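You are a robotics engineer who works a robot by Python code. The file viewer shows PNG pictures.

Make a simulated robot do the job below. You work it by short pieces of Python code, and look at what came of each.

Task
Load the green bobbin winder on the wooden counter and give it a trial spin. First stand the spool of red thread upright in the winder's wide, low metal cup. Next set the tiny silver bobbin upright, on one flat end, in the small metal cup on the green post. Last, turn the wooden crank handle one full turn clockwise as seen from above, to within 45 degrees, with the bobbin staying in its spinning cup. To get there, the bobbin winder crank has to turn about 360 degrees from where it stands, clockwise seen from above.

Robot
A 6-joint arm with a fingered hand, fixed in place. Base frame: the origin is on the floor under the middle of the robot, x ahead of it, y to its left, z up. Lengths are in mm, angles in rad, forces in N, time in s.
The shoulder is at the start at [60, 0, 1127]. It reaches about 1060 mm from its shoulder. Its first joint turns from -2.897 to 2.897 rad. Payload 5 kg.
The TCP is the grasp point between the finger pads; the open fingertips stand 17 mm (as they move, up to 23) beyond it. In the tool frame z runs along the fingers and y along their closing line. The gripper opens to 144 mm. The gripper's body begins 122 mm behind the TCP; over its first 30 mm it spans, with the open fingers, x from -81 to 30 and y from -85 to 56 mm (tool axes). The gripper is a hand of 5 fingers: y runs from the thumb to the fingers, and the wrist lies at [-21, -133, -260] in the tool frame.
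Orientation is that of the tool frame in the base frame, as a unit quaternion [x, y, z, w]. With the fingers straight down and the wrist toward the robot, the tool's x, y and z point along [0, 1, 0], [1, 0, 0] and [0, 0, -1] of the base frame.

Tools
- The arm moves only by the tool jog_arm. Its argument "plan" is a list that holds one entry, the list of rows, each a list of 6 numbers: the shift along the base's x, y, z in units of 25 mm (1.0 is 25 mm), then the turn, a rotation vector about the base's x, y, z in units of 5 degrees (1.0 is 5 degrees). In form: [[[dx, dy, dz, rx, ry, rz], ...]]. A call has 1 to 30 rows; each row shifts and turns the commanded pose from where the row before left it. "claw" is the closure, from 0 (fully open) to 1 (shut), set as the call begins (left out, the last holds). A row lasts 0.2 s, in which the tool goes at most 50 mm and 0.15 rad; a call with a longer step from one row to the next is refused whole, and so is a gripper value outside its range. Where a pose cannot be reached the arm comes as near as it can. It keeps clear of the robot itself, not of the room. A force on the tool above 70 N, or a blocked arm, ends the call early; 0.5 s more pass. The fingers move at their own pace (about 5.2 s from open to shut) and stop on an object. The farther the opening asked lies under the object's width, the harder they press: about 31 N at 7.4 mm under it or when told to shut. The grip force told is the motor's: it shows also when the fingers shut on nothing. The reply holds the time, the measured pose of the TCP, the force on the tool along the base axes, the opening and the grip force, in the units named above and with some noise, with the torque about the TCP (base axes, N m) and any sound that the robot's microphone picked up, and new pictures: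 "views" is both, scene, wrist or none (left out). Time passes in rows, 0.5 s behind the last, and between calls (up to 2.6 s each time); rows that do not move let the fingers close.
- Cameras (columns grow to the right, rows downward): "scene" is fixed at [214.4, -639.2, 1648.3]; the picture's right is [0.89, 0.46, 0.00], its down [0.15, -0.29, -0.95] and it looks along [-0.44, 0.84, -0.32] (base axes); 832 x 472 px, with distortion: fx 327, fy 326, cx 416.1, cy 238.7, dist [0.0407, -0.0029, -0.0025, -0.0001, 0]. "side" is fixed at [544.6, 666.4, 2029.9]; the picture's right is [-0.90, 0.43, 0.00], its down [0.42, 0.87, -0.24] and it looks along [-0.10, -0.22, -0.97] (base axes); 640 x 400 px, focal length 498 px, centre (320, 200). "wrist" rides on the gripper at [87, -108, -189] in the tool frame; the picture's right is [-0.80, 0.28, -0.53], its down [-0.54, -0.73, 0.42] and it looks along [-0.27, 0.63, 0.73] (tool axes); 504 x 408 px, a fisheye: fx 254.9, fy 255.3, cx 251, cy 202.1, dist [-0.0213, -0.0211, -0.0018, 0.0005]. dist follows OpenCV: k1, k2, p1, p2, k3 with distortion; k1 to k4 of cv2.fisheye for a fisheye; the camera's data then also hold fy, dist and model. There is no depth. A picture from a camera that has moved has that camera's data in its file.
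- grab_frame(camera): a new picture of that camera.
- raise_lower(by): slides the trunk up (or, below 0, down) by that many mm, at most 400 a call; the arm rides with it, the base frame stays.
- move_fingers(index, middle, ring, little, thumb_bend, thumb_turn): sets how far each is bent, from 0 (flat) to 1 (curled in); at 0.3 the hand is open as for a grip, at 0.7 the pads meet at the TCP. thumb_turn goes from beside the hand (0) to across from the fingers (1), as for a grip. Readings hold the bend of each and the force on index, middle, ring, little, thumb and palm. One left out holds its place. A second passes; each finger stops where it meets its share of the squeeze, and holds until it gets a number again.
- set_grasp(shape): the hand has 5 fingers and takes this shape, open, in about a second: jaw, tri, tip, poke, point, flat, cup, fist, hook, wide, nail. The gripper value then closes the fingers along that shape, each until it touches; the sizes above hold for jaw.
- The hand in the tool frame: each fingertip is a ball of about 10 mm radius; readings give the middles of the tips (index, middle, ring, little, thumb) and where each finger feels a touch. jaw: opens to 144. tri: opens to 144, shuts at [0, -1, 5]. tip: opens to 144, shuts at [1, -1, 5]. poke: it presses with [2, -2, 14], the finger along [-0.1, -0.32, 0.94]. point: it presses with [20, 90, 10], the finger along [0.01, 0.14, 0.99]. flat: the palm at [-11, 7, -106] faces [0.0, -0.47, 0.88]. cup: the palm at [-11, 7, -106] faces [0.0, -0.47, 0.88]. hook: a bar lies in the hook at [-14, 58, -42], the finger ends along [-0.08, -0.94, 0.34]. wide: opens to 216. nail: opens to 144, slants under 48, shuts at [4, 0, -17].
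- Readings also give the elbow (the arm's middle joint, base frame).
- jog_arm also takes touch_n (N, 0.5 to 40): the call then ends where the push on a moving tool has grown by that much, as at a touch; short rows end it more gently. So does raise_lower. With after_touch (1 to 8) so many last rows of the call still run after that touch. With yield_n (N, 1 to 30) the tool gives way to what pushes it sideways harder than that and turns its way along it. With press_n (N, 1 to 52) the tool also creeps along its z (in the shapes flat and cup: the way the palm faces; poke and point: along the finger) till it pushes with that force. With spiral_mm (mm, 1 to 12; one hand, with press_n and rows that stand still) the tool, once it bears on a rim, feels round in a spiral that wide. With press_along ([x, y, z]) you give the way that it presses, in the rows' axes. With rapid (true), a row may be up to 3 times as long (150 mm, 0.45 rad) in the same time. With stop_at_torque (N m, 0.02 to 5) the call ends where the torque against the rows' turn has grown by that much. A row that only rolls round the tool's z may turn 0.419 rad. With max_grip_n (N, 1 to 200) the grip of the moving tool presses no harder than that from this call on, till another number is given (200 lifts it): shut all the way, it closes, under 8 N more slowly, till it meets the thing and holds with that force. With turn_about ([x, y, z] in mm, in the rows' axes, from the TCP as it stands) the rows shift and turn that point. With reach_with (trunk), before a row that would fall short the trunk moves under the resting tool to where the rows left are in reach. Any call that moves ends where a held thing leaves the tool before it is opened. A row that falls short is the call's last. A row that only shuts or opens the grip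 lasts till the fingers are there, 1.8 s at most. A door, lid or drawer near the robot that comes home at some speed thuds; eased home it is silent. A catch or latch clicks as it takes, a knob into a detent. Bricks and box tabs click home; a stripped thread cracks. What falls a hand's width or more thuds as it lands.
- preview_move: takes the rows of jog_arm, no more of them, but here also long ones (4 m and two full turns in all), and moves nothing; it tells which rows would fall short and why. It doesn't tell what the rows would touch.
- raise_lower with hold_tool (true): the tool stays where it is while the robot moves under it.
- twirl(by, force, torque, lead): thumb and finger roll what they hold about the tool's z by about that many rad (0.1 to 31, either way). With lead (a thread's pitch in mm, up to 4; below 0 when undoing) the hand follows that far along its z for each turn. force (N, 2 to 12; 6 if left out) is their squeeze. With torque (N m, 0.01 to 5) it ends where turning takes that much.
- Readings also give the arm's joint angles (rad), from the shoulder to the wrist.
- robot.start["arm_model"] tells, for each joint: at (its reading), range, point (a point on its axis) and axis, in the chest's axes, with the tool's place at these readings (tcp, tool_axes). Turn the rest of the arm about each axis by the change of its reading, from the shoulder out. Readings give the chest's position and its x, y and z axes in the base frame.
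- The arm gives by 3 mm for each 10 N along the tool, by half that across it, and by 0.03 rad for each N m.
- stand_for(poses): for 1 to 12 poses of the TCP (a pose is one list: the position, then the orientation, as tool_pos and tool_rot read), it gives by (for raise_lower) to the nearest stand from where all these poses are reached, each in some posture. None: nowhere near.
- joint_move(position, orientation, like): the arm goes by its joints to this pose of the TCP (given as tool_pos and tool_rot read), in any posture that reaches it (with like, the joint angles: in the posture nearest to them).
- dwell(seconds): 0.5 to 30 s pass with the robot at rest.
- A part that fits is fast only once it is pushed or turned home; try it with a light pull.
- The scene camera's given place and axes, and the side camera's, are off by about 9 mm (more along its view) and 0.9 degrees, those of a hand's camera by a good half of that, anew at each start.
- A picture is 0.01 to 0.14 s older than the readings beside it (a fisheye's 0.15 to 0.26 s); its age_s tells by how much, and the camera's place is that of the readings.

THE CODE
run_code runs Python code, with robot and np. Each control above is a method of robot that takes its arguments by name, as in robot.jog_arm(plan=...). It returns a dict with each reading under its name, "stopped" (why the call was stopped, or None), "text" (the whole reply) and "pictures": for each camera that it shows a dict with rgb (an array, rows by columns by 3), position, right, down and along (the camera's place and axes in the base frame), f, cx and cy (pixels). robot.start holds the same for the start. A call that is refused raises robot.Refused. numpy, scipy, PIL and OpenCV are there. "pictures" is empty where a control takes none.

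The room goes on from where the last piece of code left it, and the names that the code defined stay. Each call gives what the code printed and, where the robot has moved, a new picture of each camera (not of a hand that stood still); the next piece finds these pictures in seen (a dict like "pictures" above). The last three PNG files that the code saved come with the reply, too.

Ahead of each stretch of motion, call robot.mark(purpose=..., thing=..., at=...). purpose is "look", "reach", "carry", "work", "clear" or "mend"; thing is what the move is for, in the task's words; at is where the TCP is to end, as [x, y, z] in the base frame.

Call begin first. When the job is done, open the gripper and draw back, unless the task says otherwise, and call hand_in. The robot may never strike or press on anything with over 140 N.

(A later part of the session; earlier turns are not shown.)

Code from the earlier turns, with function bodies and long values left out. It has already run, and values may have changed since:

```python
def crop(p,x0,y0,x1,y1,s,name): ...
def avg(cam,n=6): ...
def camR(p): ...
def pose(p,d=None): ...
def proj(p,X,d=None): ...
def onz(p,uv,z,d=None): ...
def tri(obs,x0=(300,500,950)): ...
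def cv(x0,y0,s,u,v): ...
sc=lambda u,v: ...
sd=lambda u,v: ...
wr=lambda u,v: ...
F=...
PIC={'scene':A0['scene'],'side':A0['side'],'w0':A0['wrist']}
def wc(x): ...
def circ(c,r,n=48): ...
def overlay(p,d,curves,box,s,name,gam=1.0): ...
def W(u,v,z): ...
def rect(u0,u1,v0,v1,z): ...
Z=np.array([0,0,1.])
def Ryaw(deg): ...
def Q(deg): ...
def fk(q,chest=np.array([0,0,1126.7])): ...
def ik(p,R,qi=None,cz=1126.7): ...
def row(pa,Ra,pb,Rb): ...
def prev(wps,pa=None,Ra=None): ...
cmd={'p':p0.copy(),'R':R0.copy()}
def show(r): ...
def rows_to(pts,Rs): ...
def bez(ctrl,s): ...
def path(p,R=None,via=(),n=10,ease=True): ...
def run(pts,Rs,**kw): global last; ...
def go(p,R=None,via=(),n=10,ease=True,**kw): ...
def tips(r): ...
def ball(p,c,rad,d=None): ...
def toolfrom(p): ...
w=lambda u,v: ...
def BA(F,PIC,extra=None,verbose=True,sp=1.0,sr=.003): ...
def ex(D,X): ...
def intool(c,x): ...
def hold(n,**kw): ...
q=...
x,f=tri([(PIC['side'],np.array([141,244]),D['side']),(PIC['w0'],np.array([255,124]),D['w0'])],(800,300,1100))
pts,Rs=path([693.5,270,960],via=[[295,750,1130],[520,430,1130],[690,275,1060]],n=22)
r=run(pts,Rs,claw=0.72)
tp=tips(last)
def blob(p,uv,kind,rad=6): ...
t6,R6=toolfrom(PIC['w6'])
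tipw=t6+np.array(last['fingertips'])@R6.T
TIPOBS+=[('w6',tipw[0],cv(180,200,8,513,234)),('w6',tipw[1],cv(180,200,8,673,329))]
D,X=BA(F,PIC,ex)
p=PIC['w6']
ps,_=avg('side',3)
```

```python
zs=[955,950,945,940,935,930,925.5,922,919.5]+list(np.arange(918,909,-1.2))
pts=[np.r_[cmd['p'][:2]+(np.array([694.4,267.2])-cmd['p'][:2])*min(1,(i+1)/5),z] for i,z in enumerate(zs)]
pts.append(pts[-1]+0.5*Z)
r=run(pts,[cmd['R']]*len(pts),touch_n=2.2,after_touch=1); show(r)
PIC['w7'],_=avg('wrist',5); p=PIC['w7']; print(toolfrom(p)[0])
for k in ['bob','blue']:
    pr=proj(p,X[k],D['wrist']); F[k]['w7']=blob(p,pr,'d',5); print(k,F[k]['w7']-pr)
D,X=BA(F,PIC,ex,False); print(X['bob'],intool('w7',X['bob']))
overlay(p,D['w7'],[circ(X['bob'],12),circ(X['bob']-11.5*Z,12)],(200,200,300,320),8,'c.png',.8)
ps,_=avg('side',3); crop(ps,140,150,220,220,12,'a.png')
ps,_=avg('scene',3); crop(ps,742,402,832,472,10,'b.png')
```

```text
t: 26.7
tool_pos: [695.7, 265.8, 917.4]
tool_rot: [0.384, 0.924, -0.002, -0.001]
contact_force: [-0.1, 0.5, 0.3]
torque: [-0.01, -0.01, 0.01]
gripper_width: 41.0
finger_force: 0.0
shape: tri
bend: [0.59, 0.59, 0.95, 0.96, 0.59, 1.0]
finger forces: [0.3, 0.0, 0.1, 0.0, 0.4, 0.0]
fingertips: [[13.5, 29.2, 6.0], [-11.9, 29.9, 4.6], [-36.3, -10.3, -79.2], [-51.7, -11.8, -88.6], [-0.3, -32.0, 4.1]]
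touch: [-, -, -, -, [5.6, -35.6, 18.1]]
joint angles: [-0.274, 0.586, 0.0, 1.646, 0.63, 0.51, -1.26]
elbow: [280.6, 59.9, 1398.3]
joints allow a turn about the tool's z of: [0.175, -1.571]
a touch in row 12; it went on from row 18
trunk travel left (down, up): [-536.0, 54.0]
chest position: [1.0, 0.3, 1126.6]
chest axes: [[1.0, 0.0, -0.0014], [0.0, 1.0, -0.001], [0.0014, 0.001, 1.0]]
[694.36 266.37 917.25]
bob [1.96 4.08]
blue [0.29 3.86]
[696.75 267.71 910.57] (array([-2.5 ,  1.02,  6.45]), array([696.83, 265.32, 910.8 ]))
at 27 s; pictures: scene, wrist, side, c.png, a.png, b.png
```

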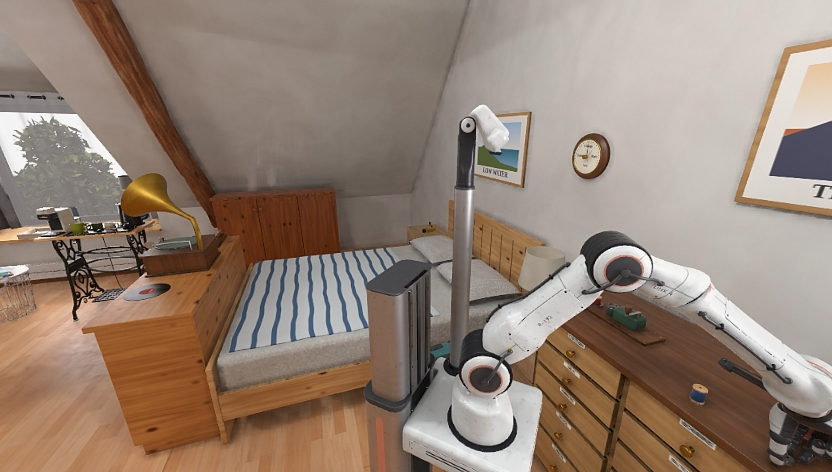

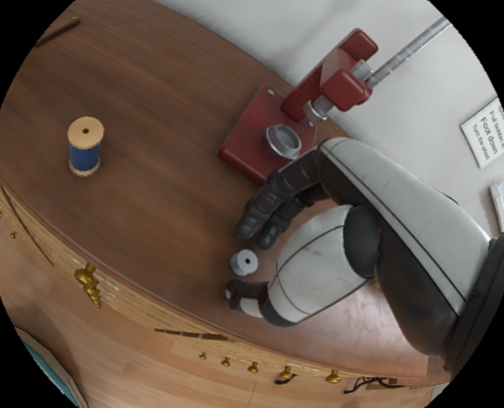

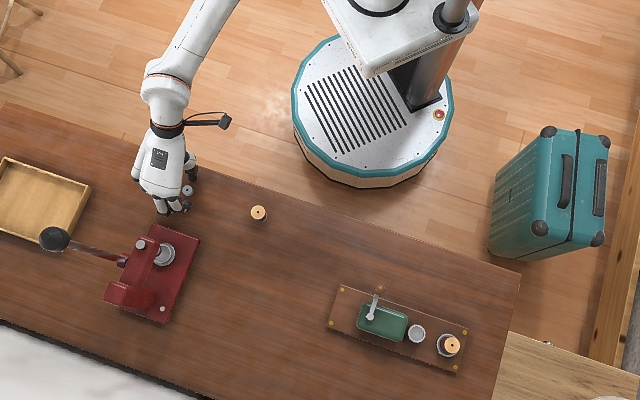

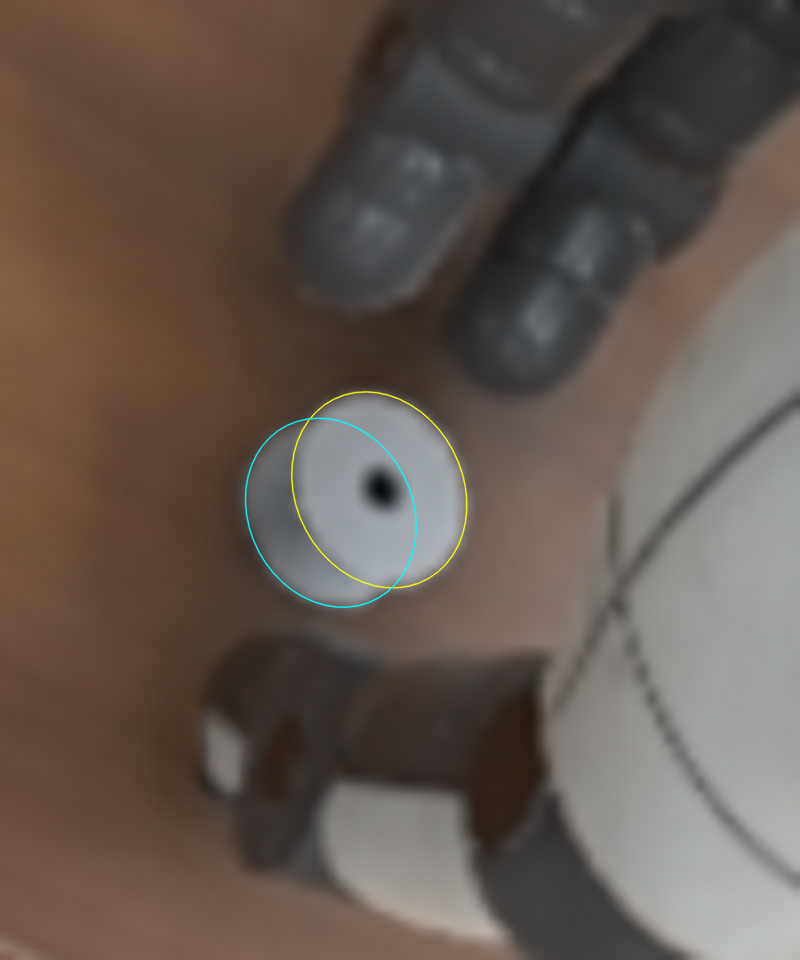

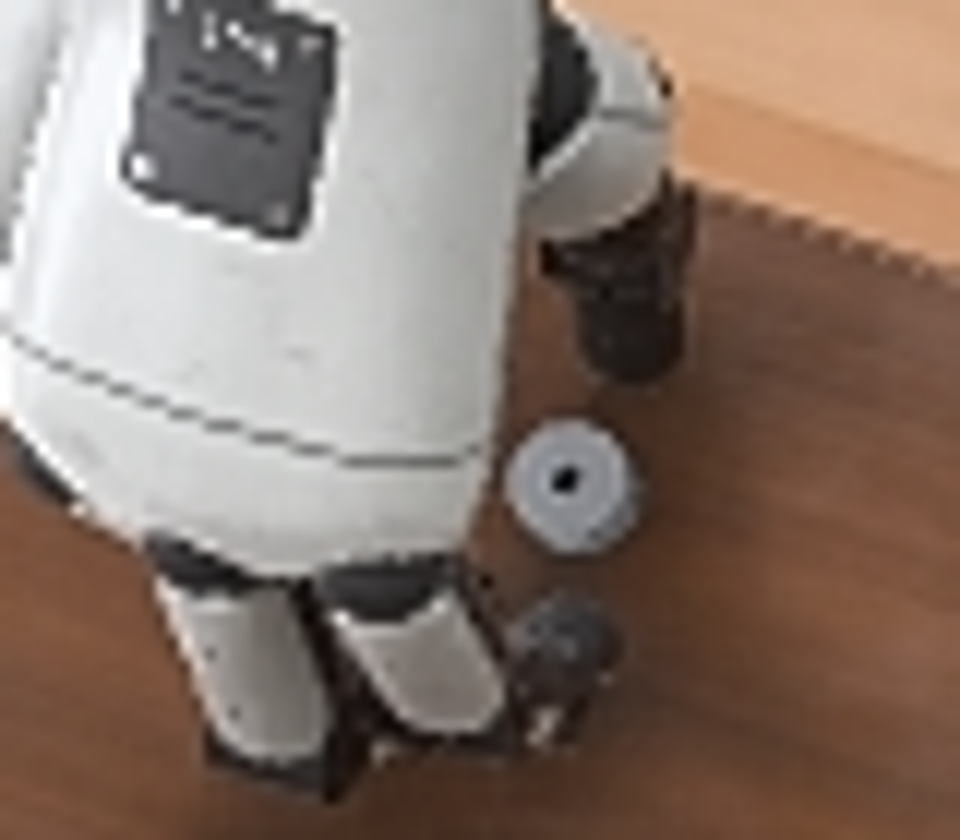

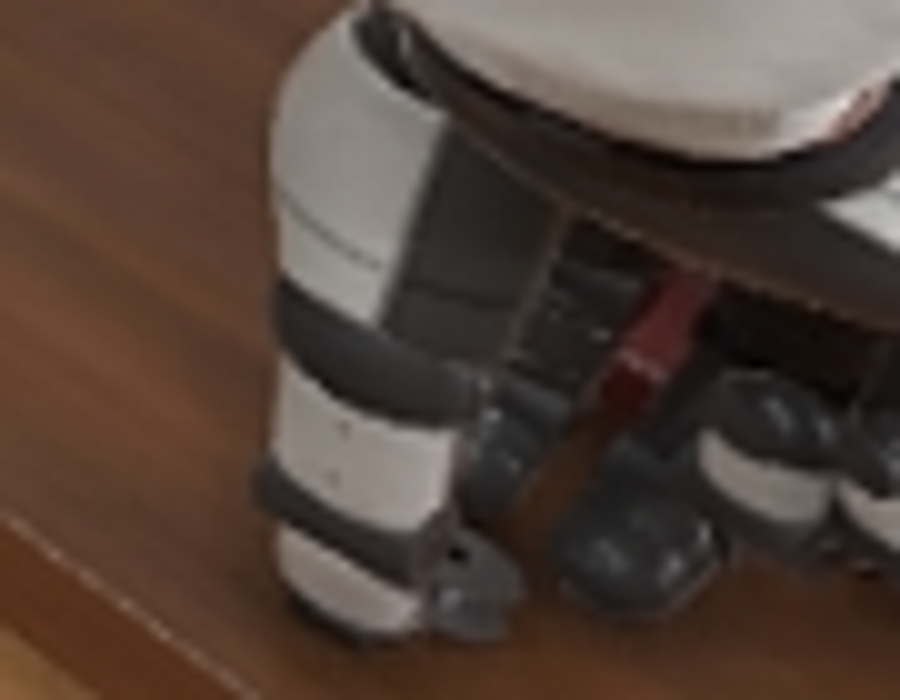

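```python
cmd['p']=np.array([694.4,267.2,917.3])
r=hold(2,claw=1.0,max_grip_n=6); show(r)
p,_=avg('wrist',4); crop(p,200,200,300,320,8,'c.png')
ps,_=avg('side',3); crop(ps,140,150,220,220,12,'a.png')
ps,_=avg('scene',3); crop(ps,742,402,832,472,10,'b.png')
```

```text
t: 28.8
tool_pos: [694.3, 265.4, 917.8]
tool_rot: [0.384, 0.924, -0.001, 0.0]
contact_force: [0.1, 0.8, 0.7]
mean force: [-0.06, -0.02, 0.31]
torque: [-0.01, 0.0, -0.04]
gripper_width: 14.4
finger_force: 5.3
shape: tri
bend: [0.67, 0.66, 0.99, 1.0, 0.65, 1.0]
finger forces: [2.7, 1.6, 0.1, 0.0, 3.8, 0.0]
fingertips: [[11.2, 14.0, 6.0], [-12.4, 17.9, 4.8], [-35.2, -9.1, -86.4], [-52.3, -9.4, -96.0], [0.4, -20.2, 4.7]]
touch: [[7.5, 7.7, 5.8], [-8.1, 9.8, 5.2], -, -, [-1.1, -9.9, 5.0]]
joint angles: [-0.274, 0.583, 0.0, 1.648, 0.632, 0.51, -1.262]
elbow: [279.3, 61.2, 1402.0]
joints allow a turn about the tool's z of: [0.175, -1.571]
trunk travel left (down, up): [-536.0, 54.0]
chest position: [1.1, 0.3, 1126.6]
chest axes: [[1.0, 0.0, -0.0014], [0.0, 1.0, -0.001], [0.0014, 0.001, 1.0]]
at 29 s; pictures: scene, wrist, side, c.png, a.png, b.png
```

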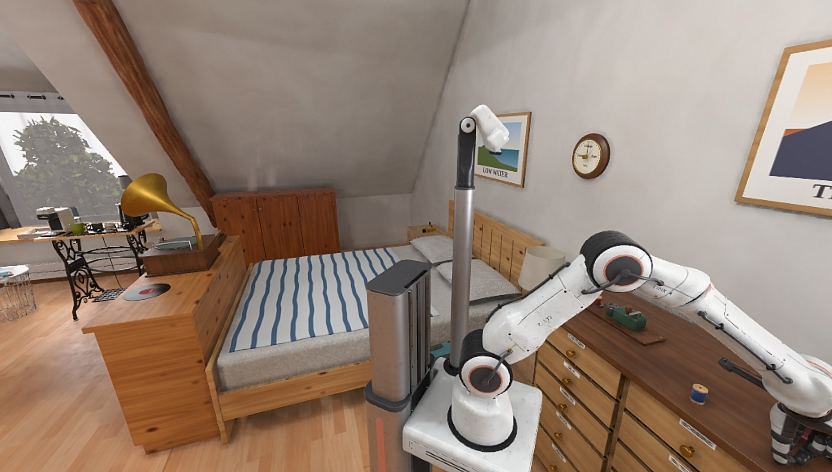

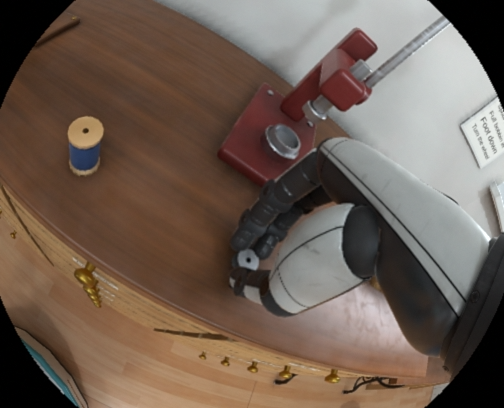

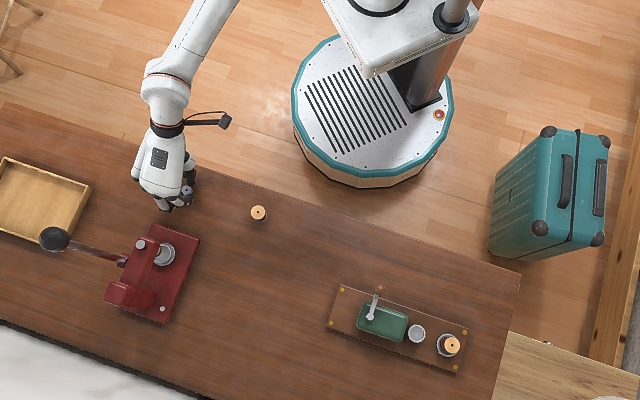

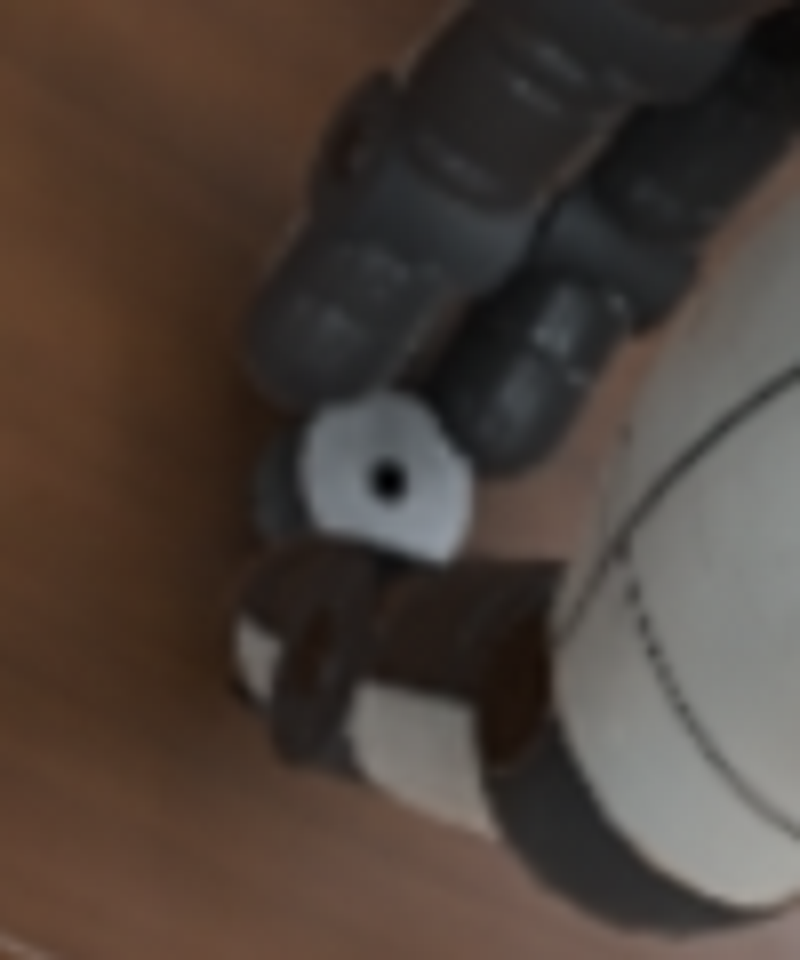

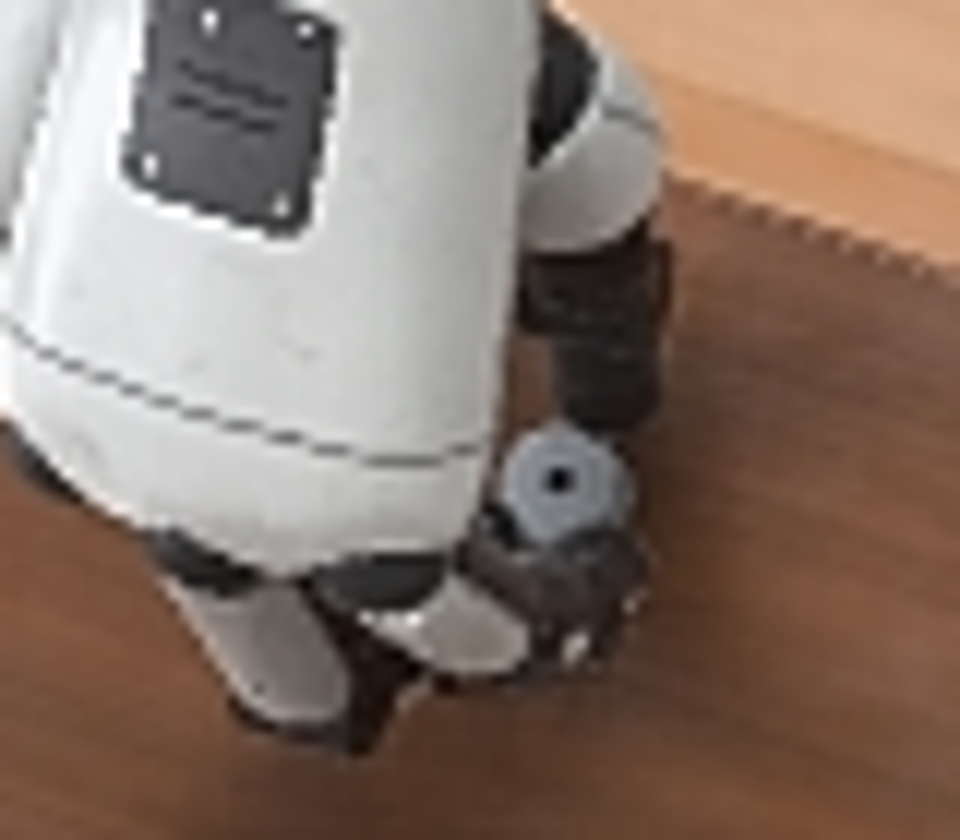

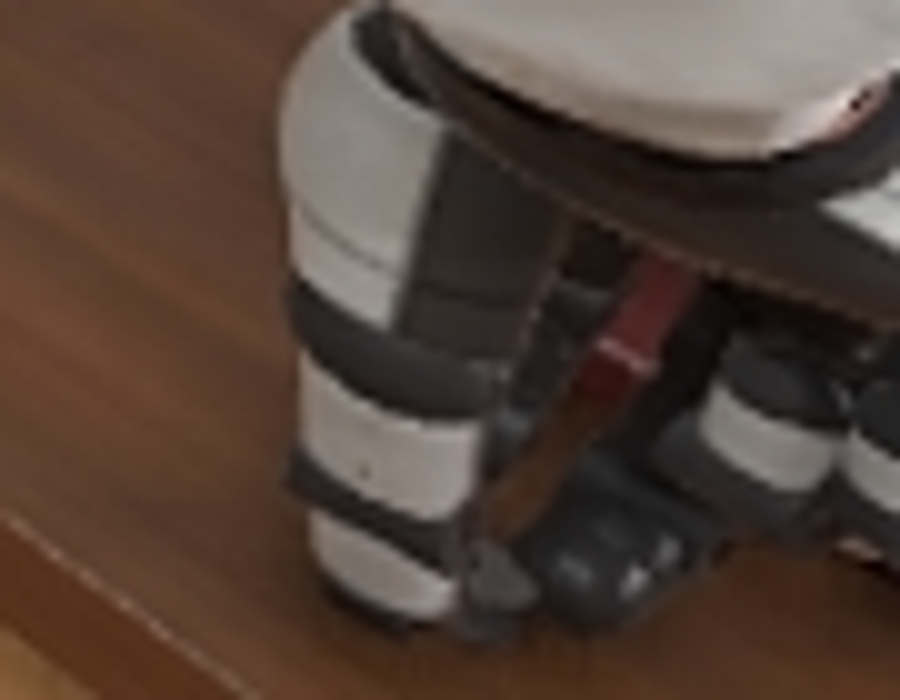

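```python
est=[]
for c,cp in [('w3',[320.2,832,970]),('w4',[320.3,831,950]),('w5',[318,826,1005])]:
    t,R=toolfrom(PIC[c]); e=np.array(cp)+R@intool(c,X['cupS'])[0]; est.append(e); print(c,e)
cupS_cmd=np.mean(est,0); tgt=cupS_cmd-Ryaw(45)@[-2.3,1.5,0]; tgt[2]=987; print(X['cupS'],tgt)
robot.mark(purpose='carry',thing='silver bobbin',at=[round(tgt[0]),round(tgt[1]),973])
save=cmd['p'].copy(); lift=[save+h*Z for h in (3,9,17)]
cmd['p']=lift[-1]; pts,Rs=path(tgt,via=[lift[-1]+110*Z,[500,600,1085],[tgt[0]-4,tgt[1]+2,1125]],n=25); cmd['p']=save
pts=lift+pts; Rs=[cmd['R']]*len(pts)
for a in pts: print(wc(a))
for a in pts:
    u,v,z=wc(a)
    if 50<u<160: assert z>1055
    if 350<u<460: assert z>985
r=run(pts,Rs); show(r)
PIC['w8'],_=avg('wrist',6); p=PIC['w8']; t8,R8=toolfrom(p); print(t8)
overlay(p,D['wrist'],[circ(t8+R8@[-2.3,1.5,6],11.5),circ(X['cupS'],18.5),[X['s1']],[X['s2']]],(110,180,300,330),5,'c.png',.7)
crop(p,195,225,285,315,11,'b.png')
ps,_=avg('scene',3)
overlay(ps,D['scene'],[circ(X['cupS'],18.5)],(580,270,660,340),12,'a.png',.7)
```

```text
w3 [376.1  778.66 956.09]
w4 [376.47 779.1  957.02]
w5 [377.68 778.77 958.15]
[377.01 778.99 957.22] [374.06 779.41 987.  ]
[ 585.43 -141.19  920.3 ]
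[ 585.43 -141.19  926.3 ]
[ 585.43 -141.19  934.3 ]
[ 584.41 -140.91  943.61]
[ 579.42 -139.58  956.57]
[ 568.67 -136.73  970.9 ]
[ 552.3  -132.43  984.92]
[ 531.24 -126.95  998.  ]
[ 506.33 -120.54 1010.07]
[ 478.26 -113.38 1021.14]
[ 447.59 -105.64 1031.28]
[ 414.81  -97.47 1040.51]
[ 380.39  -88.98 1048.83]
[ 344.74  -80.3  1056.22]
[ 308.3   -71.55 1062.63]
[ 271.47  -62.81 1067.98]
[ 234.67  -54.21 1072.16]
[ 198.31  -45.84 1075.01]
[ 162.81  -37.8  1076.3 ]
[ 128.63  -30.19 1075.75]
[  96.31  -23.12 1072.92]
[  66.52  -16.71 1067.22]
[  40.32  -11.17 1057.85]
[  19.46   -6.8  1044.17]
[   5.96   -3.94 1027.16]
[  -0.36   -2.5  1010.22]
[ -2.28  -1.94 996.39]
[ -2.4   -1.77 987.  ]
t: 35.6
tool_pos: [374.3, 777.5, 988.0]
tool_rot: [0.384, 0.924, -0.001, 0.0]
contact_force: [-0.3, 0.6, -0.2]
torque: [0.02, 0.02, 0.01]
gripper_width: 15.2
finger_force: 5.8
shape: tri
bend: [0.67, 0.66, 1.0, 1.0, 0.65, 1.0]
finger forces: [3.0, 2.1, 0.1, 0.0, 4.6, 0.1]
fingertips: [[13.4, 14.1, 5.9], [-12.4, 17.9, 4.8], [-34.7, -5.8, -93.2], [-52.4, -8.3, -100.0], [0.8, -20.0, 3.6]]
touch: [[7.9, 7.8, 5.9], [-9.0, 9.2, 4.7], -, -, [0.2, -10.1, 4.5]]
joint angles: [-1.232, 0.885, 0.0, 0.953, -0.62, 0.867, 0.435]
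elbow: [159.6, 283.1, 1320.1]
joints allow a turn about the tool's z of: [0.524, -1.047]
trunk travel left (down, up): [-536.0, 54.0]
chest position: [0.7, 4.2, 1126.8]
chest axes: [[1.0, 0.0, -0.0004], [0.0, 1.0, -0.0026], [0.0004, 0.0026, 1.0]]
[375.   778.7  987.96]
at 36 s; pictures: scene, wrist, side, c.png, b.png, a.png
```

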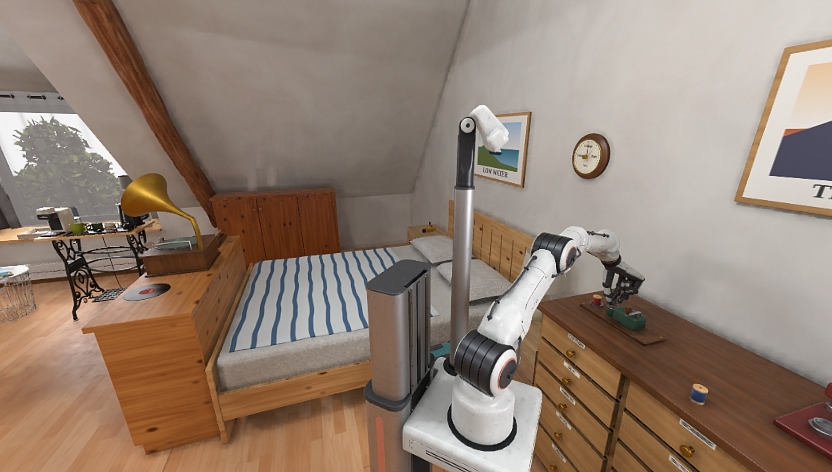

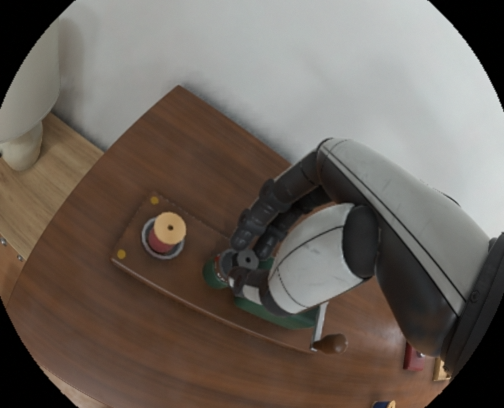

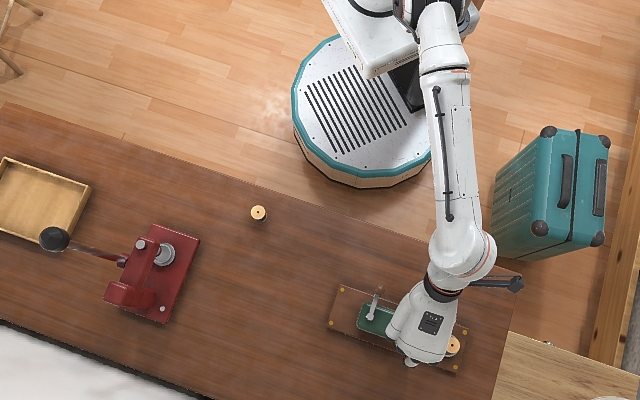

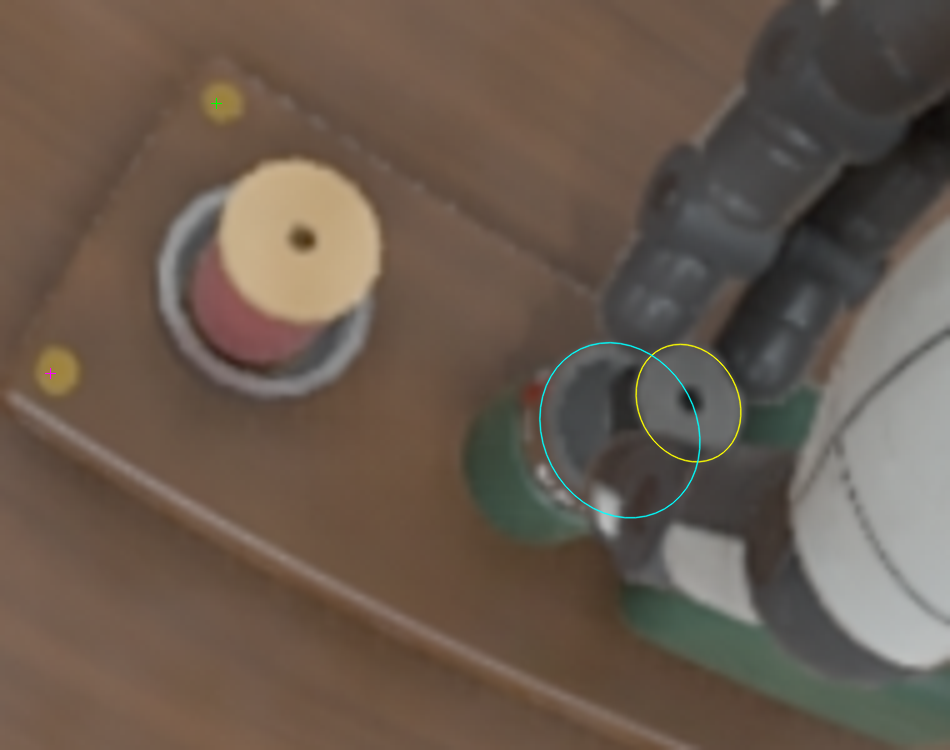

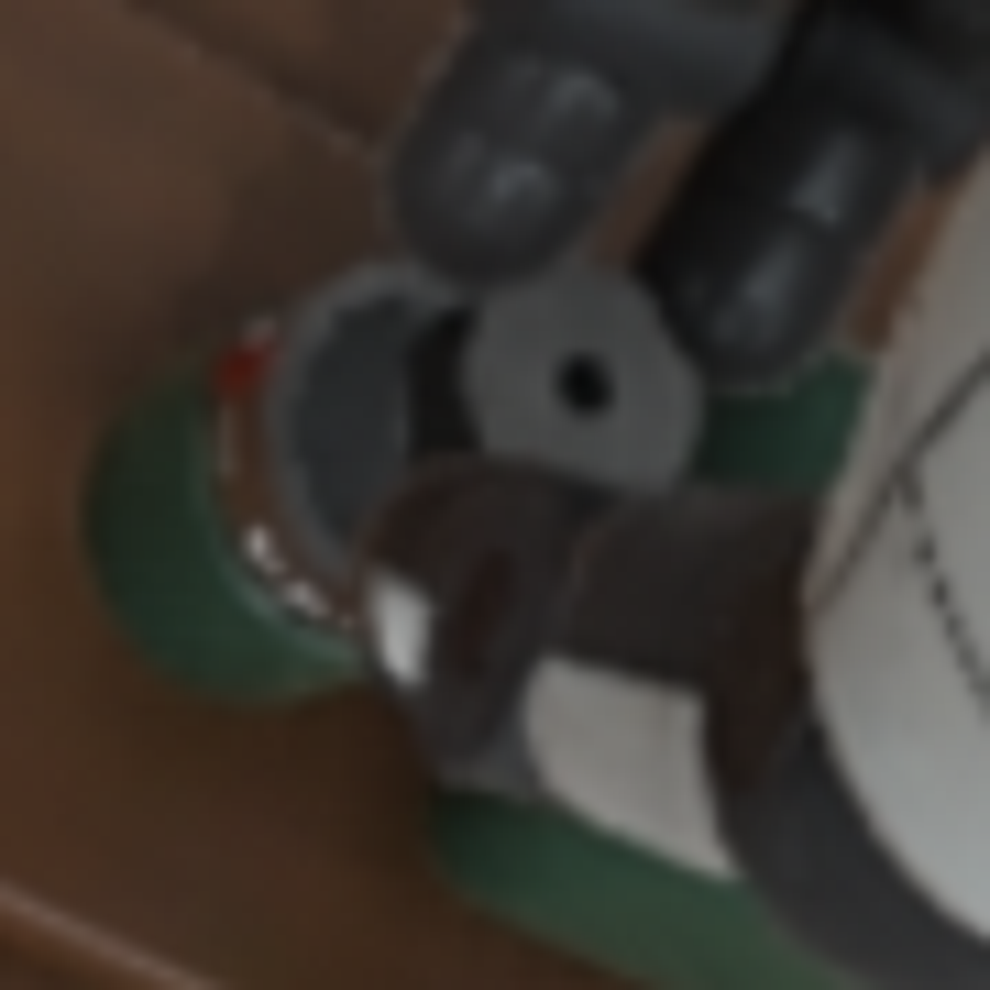

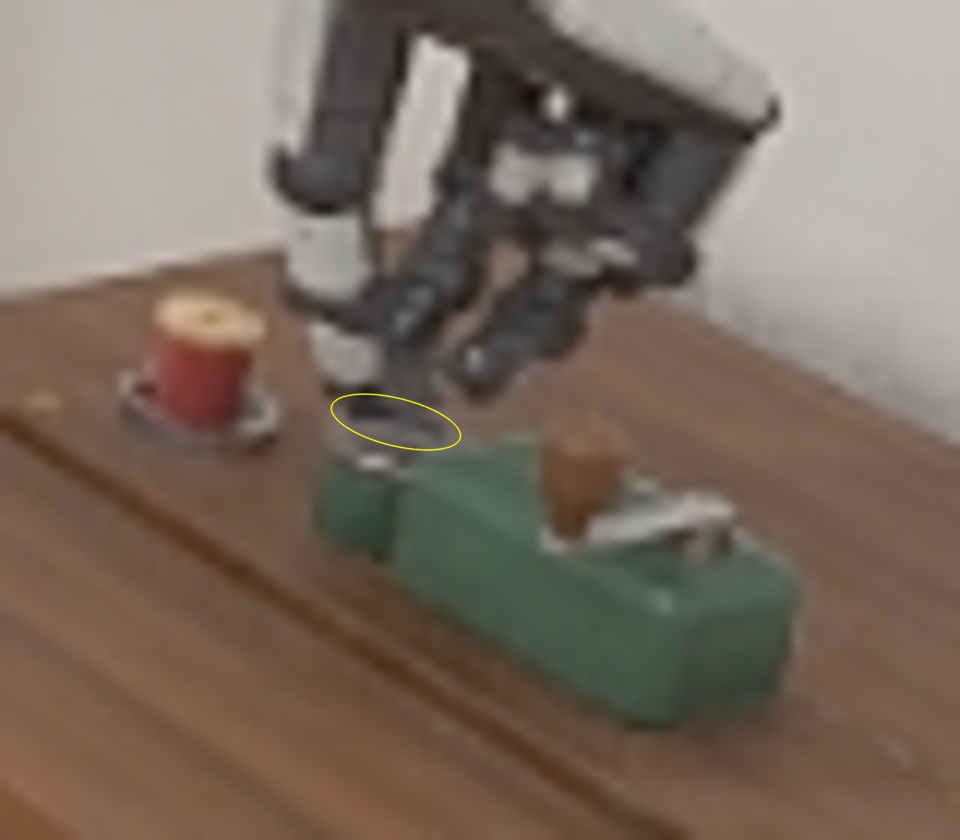

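```python
p=PIC['w8']
for k in ['s1','s2']:
    pr=proj(p,X[k],D['wrist']); F[k]['w8']=blob(p,pr,'y',8)
D,X=BA(F,PIC,ex,False)
for k in X: print(k,X[k])
hb=blob(p,cv(195,225,11,584,384),'d',5); print(hb)
cin,cw=intool('w8',X['cupS']); print('cup',cin,cw)
for dz in (5,6,7):
    b=onz(p,hb,t8[2]-dz,D['wrist']); print(dz,R8.T@(b-t8),cw-b)
overlay(p,D['w8'],[circ(X['cupS'],17.7),circ(X['cupS'],14.7),circ(X['cupS']-9*Z,17.7)],(195,225,285,315),11,'c.png',.6)
```

```text
red [249.35 699.18 943.83]
blue [569.15 395.64 943.88]
bob [696.78 267.64 910.58]
s1 [275.72 826.52 914.27]
s2 [329.44 880.76 914.28]
s3 [473.83 628.71 914.21]
s4 [527.83 682.84 914.31]
cupW [324.08 832.42 924.55]
cupS [377.23 779.02 957.22]
hub [451.62 705.26 984.35]
knob [ 411.41  664.57 1021.13]
[248.17 259.98]
cup [-2.23  2.61 30.48] [378.43 778.97 957.48]
5 [-2.01  1.55  5.  ] [  0.92   0.6  -25.48]
6 [-2.46  2.09  6.  ] [  0.22   0.54 -24.48]
7 [-2.92  2.63  7.  ] [ -0.49   0.48 -23.48]
at 36 s; pictures: c.png
```

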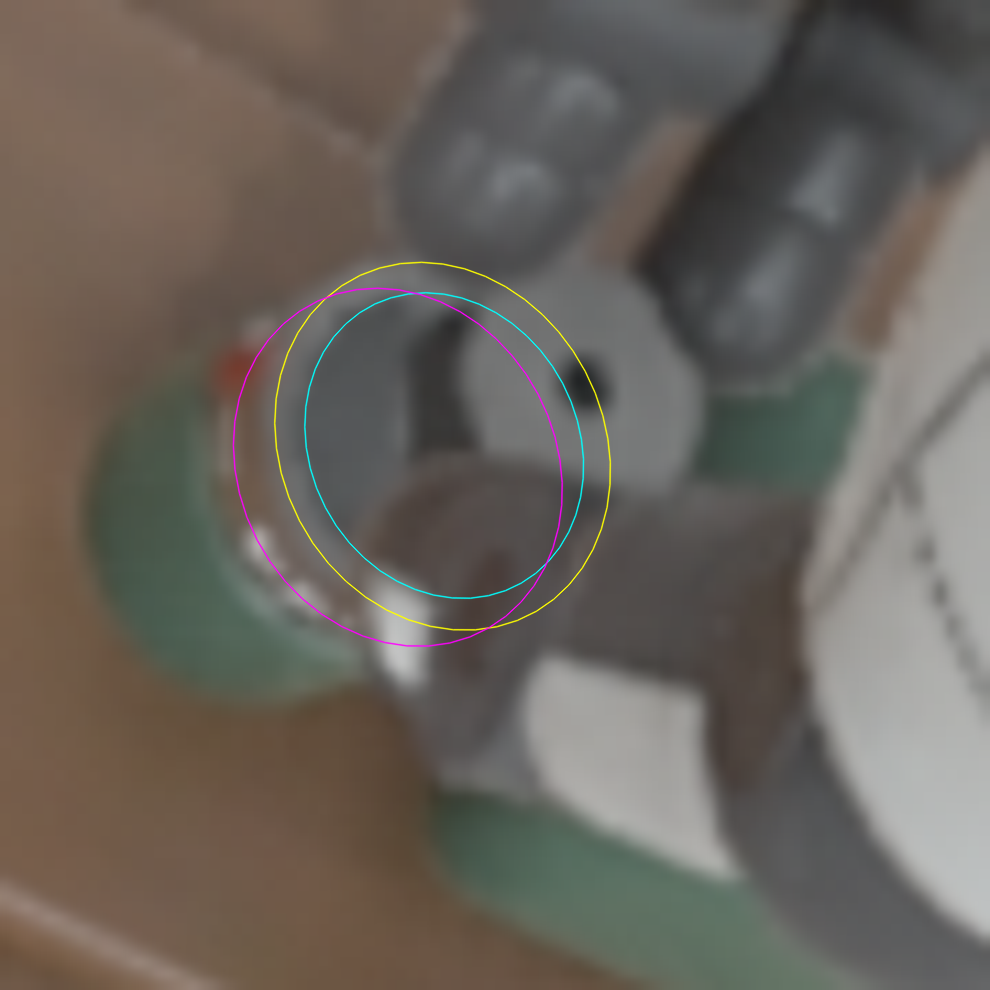

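```python
xy=cmd['p'][:2]+[-0.3,0.5]
pts=[np.r_[xy,z] for z in [983.5,980,977.5]+list(np.arange(976,966,-1.0))]
r=run(pts,[cmd['R']]*len(pts),touch_n=2.0); show(r)
cmd['p']=np.r_[xy,r['tool_pos'][2]-0.5]; cmd['R']=Ryaw(45)
PIC['w9'],_=avg('wrist',6); p=PIC['w9']; t9,R9=toolfrom(p); print(t9)
for k in ['s1','s2']:
    pr=proj(p,X[k],D['wrist']); F[k]['w9']=blob(p,pr,'y',8)
D,X=BA(F,PIC,ex,False)
hb=blob(p,hb,'d',5); cin,cw=intool('w9',X['cupS']); print(hb,'cup',cin,cw)
b=onz(p,hb,t9[2]-6,D['wrist']); print(R9.T@(b-t9),cw-b)
overlay(p,D['w9'],[circ(X['cupS'],17.7),circ(X['cupS'],14.7)],(195,215,285,305),11,'c.png',.6)
overlay(p,D['w9'],[],(195,215,285,305),11,'b.png',.6)
ps,_=avg('scene',3)
overlay(ps,D['scene'],[],(580,280,650,335),14,'a.png',.7)
```

```text
STOPPED stopped in row 9: the force on the tool changed by as much as was asked; the commanded pose now lies on the row's line, as far along as the tool got
t: 38.0
tool_pos: [374.3, 777.9, 974.5]
tool_rot: [0.384, 0.924, -0.001, 0.0]
contact_force: [-0.9, 0.4, 0.2]
torque: [0.01, -0.02, -0.02]
gripper_width: 15.3
finger_force: 6.2
shape: tri
bend: [0.68, 0.66, 1.0, 1.0, 0.65, 1.0]
finger forces: [4.3, 2.4, 0.1, 0.0, 5.2, 0.1]
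fingertips: [[13.4, 14.1, 5.9], [-12.4, 17.9, 4.8], [-34.7, -5.8, -93.2], [-52.4, -8.3, -100.0], [-0.4, -19.4, 4.4]]
touch: [[8.7, 9.5, 7.7], [-9.2, 10.8, 5.2], -, -, [0.9, -11.0, 5.2]]
joint angles: [-1.232, 0.899, 0.0, 0.962, -0.625, 0.843, 0.456]
elbow: [160.5, 282.3, 1316.4]
joints allow a turn about the tool's z of: [0.524, -1.047]
trunk travel left (down, up): [-536.0, 54.0]
chest position: [0.6, 4.2, 1126.8]
chest axes: [[1.0, 0.0, -0.0004], [0.0, 1.0, -0.0025], [0.0004, 0.0025, 1.0]]
stopped in row 9: the force on the tool changed by as much as was asked; the commanded pose now lies on the row's line, as far along as the tool got
[373.53 778.64 974.44]
[248.47 260.15] cup [-2.24  2.54 17.1 ] [376.94 778.87 957.35]
[-2.82  2.09  6.  ] [ -0.08   0.74 -11.09]
at 38 s; pictures: scene, wrist, side, c.png, b.png, a.png
```

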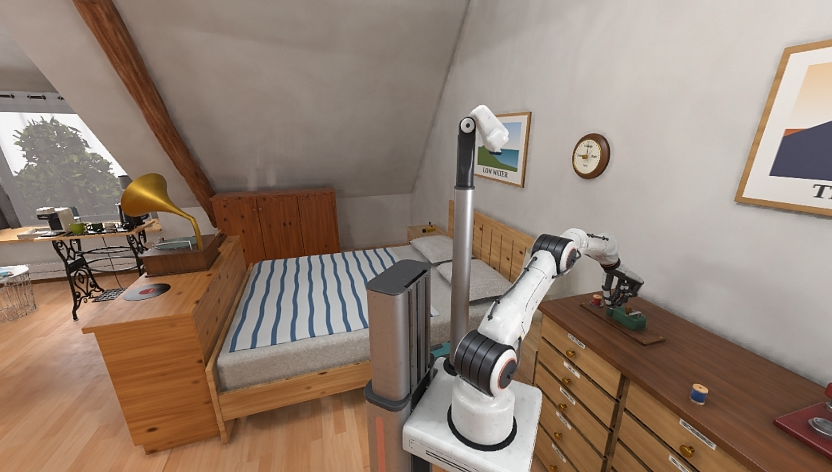

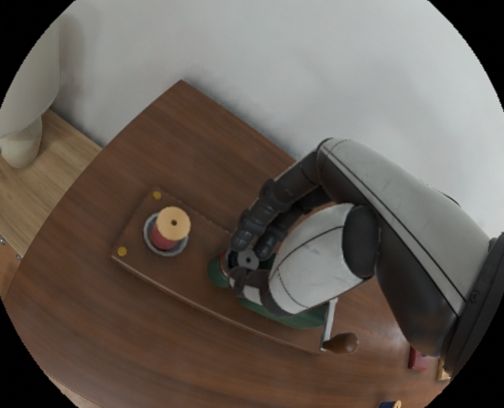

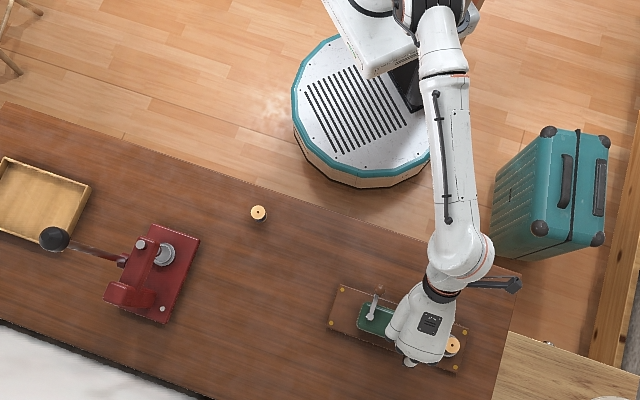

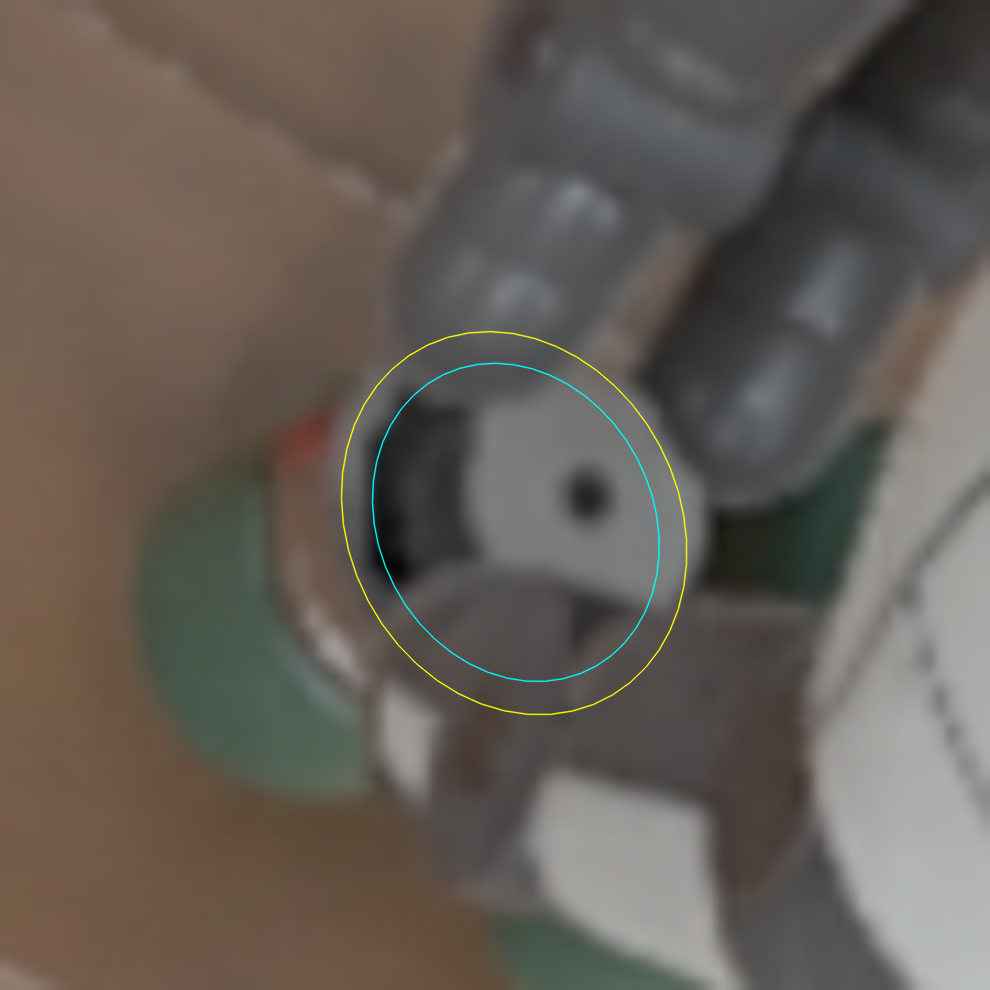

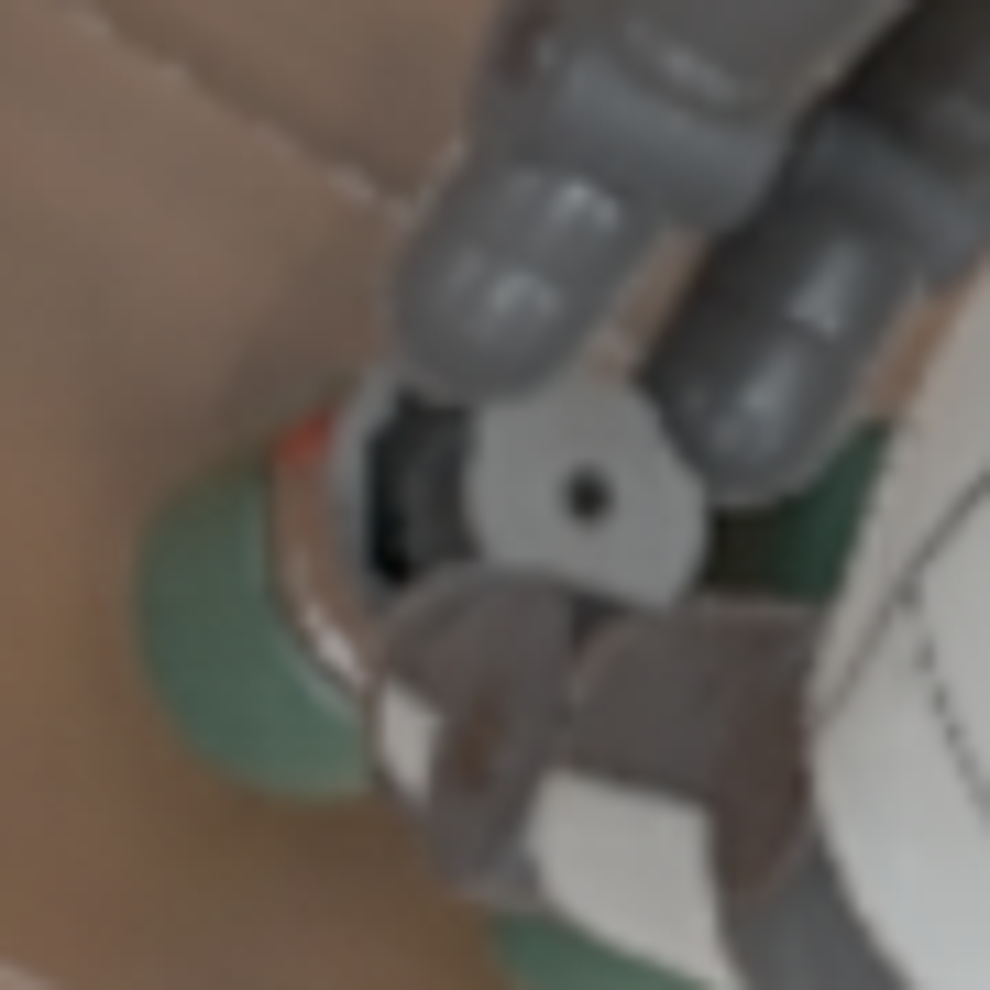

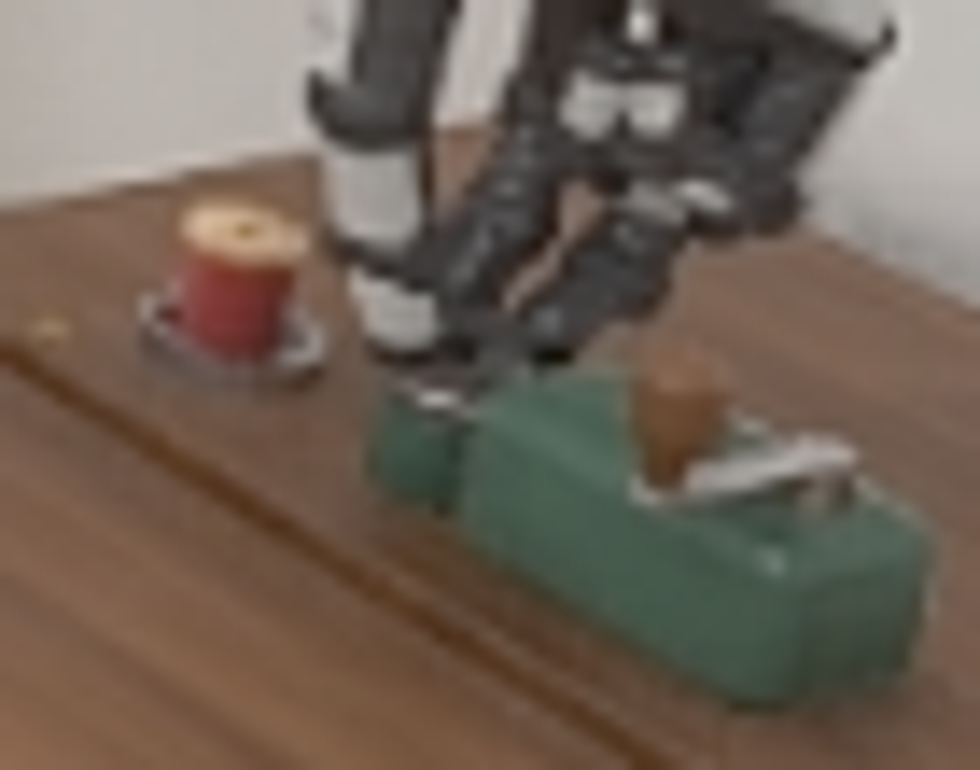

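```python
b=cmd['p'].copy()
robot.mark(purpose='clear',thing='silver bobbin',at=[374,780,1012])
pts=[b]*3+[b+h*Z for h in (3,11,24,38)]
r=run(pts,[cmd['R']]*len(pts),claw=0.70); show(r)
PIC['w10'],_=avg('wrist',6); p=PIC['w10']
for k in ['s1','s2']:
    pr=proj(p,X[k],D['wrist']); F[k]['w10']=blob(p,pr,'y',8)
D,X=BA(F,PIC,ex,False)
overlay(p,D['w10'],[],(180,225,270,315),11,'b.png',.7)
overlay(PIC['w9'],D['w9'],[[X['hub']],[X['knob']]],(295,285,375,365),12,'c.png',.6)
ps,_=avg('scene',3)
overlay(ps,D['scene'],[],(580,280,650,335),14,'a.png',.7)
```

```text
t: 40.9
tool_pos: [373.6, 778.1, 1011.9]
tool_rot: [0.384, 0.924, -0.001, 0.0]
contact_force: [-0.2, 0.5, -0.2]
torque: [0.01, -0.04, -0.04]
gripper_width: 43.1
finger_force: 0.1
shape: tri
bend: [0.58, 0.58, 0.95, 0.96, 0.58, 1.0]
finger forces: [0.0, 0.0, 0.0, 0.0, 0.0, 0.1]
fingertips: [[12.4, 31.5, 5.5], [-11.8, 30.6, 5.7], [-35.1, -9.9, -78.2], [-51.0, -11.9, -88.3], [-0.8, -33.4, 4.2]]
joint angles: [-1.232, 0.876, 0.0, 0.909, -0.618, 0.927, 0.391]
elbow: [159.4, 278.6, 1325.0]
joints allow a turn about the tool's z of: [0.524, -1.047]
trunk travel left (down, up): [-536.0, 54.0]
chest position: [0.7, 4.2, 1126.8]
chest axes: [[1.0, 0.0, -0.0004], [0.0, 1.0, -0.0026], [0.0004, 0.0026, 1.0]]
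at 41 s; pictures: scene, wrist, side, b.png, c.png, a.png
```

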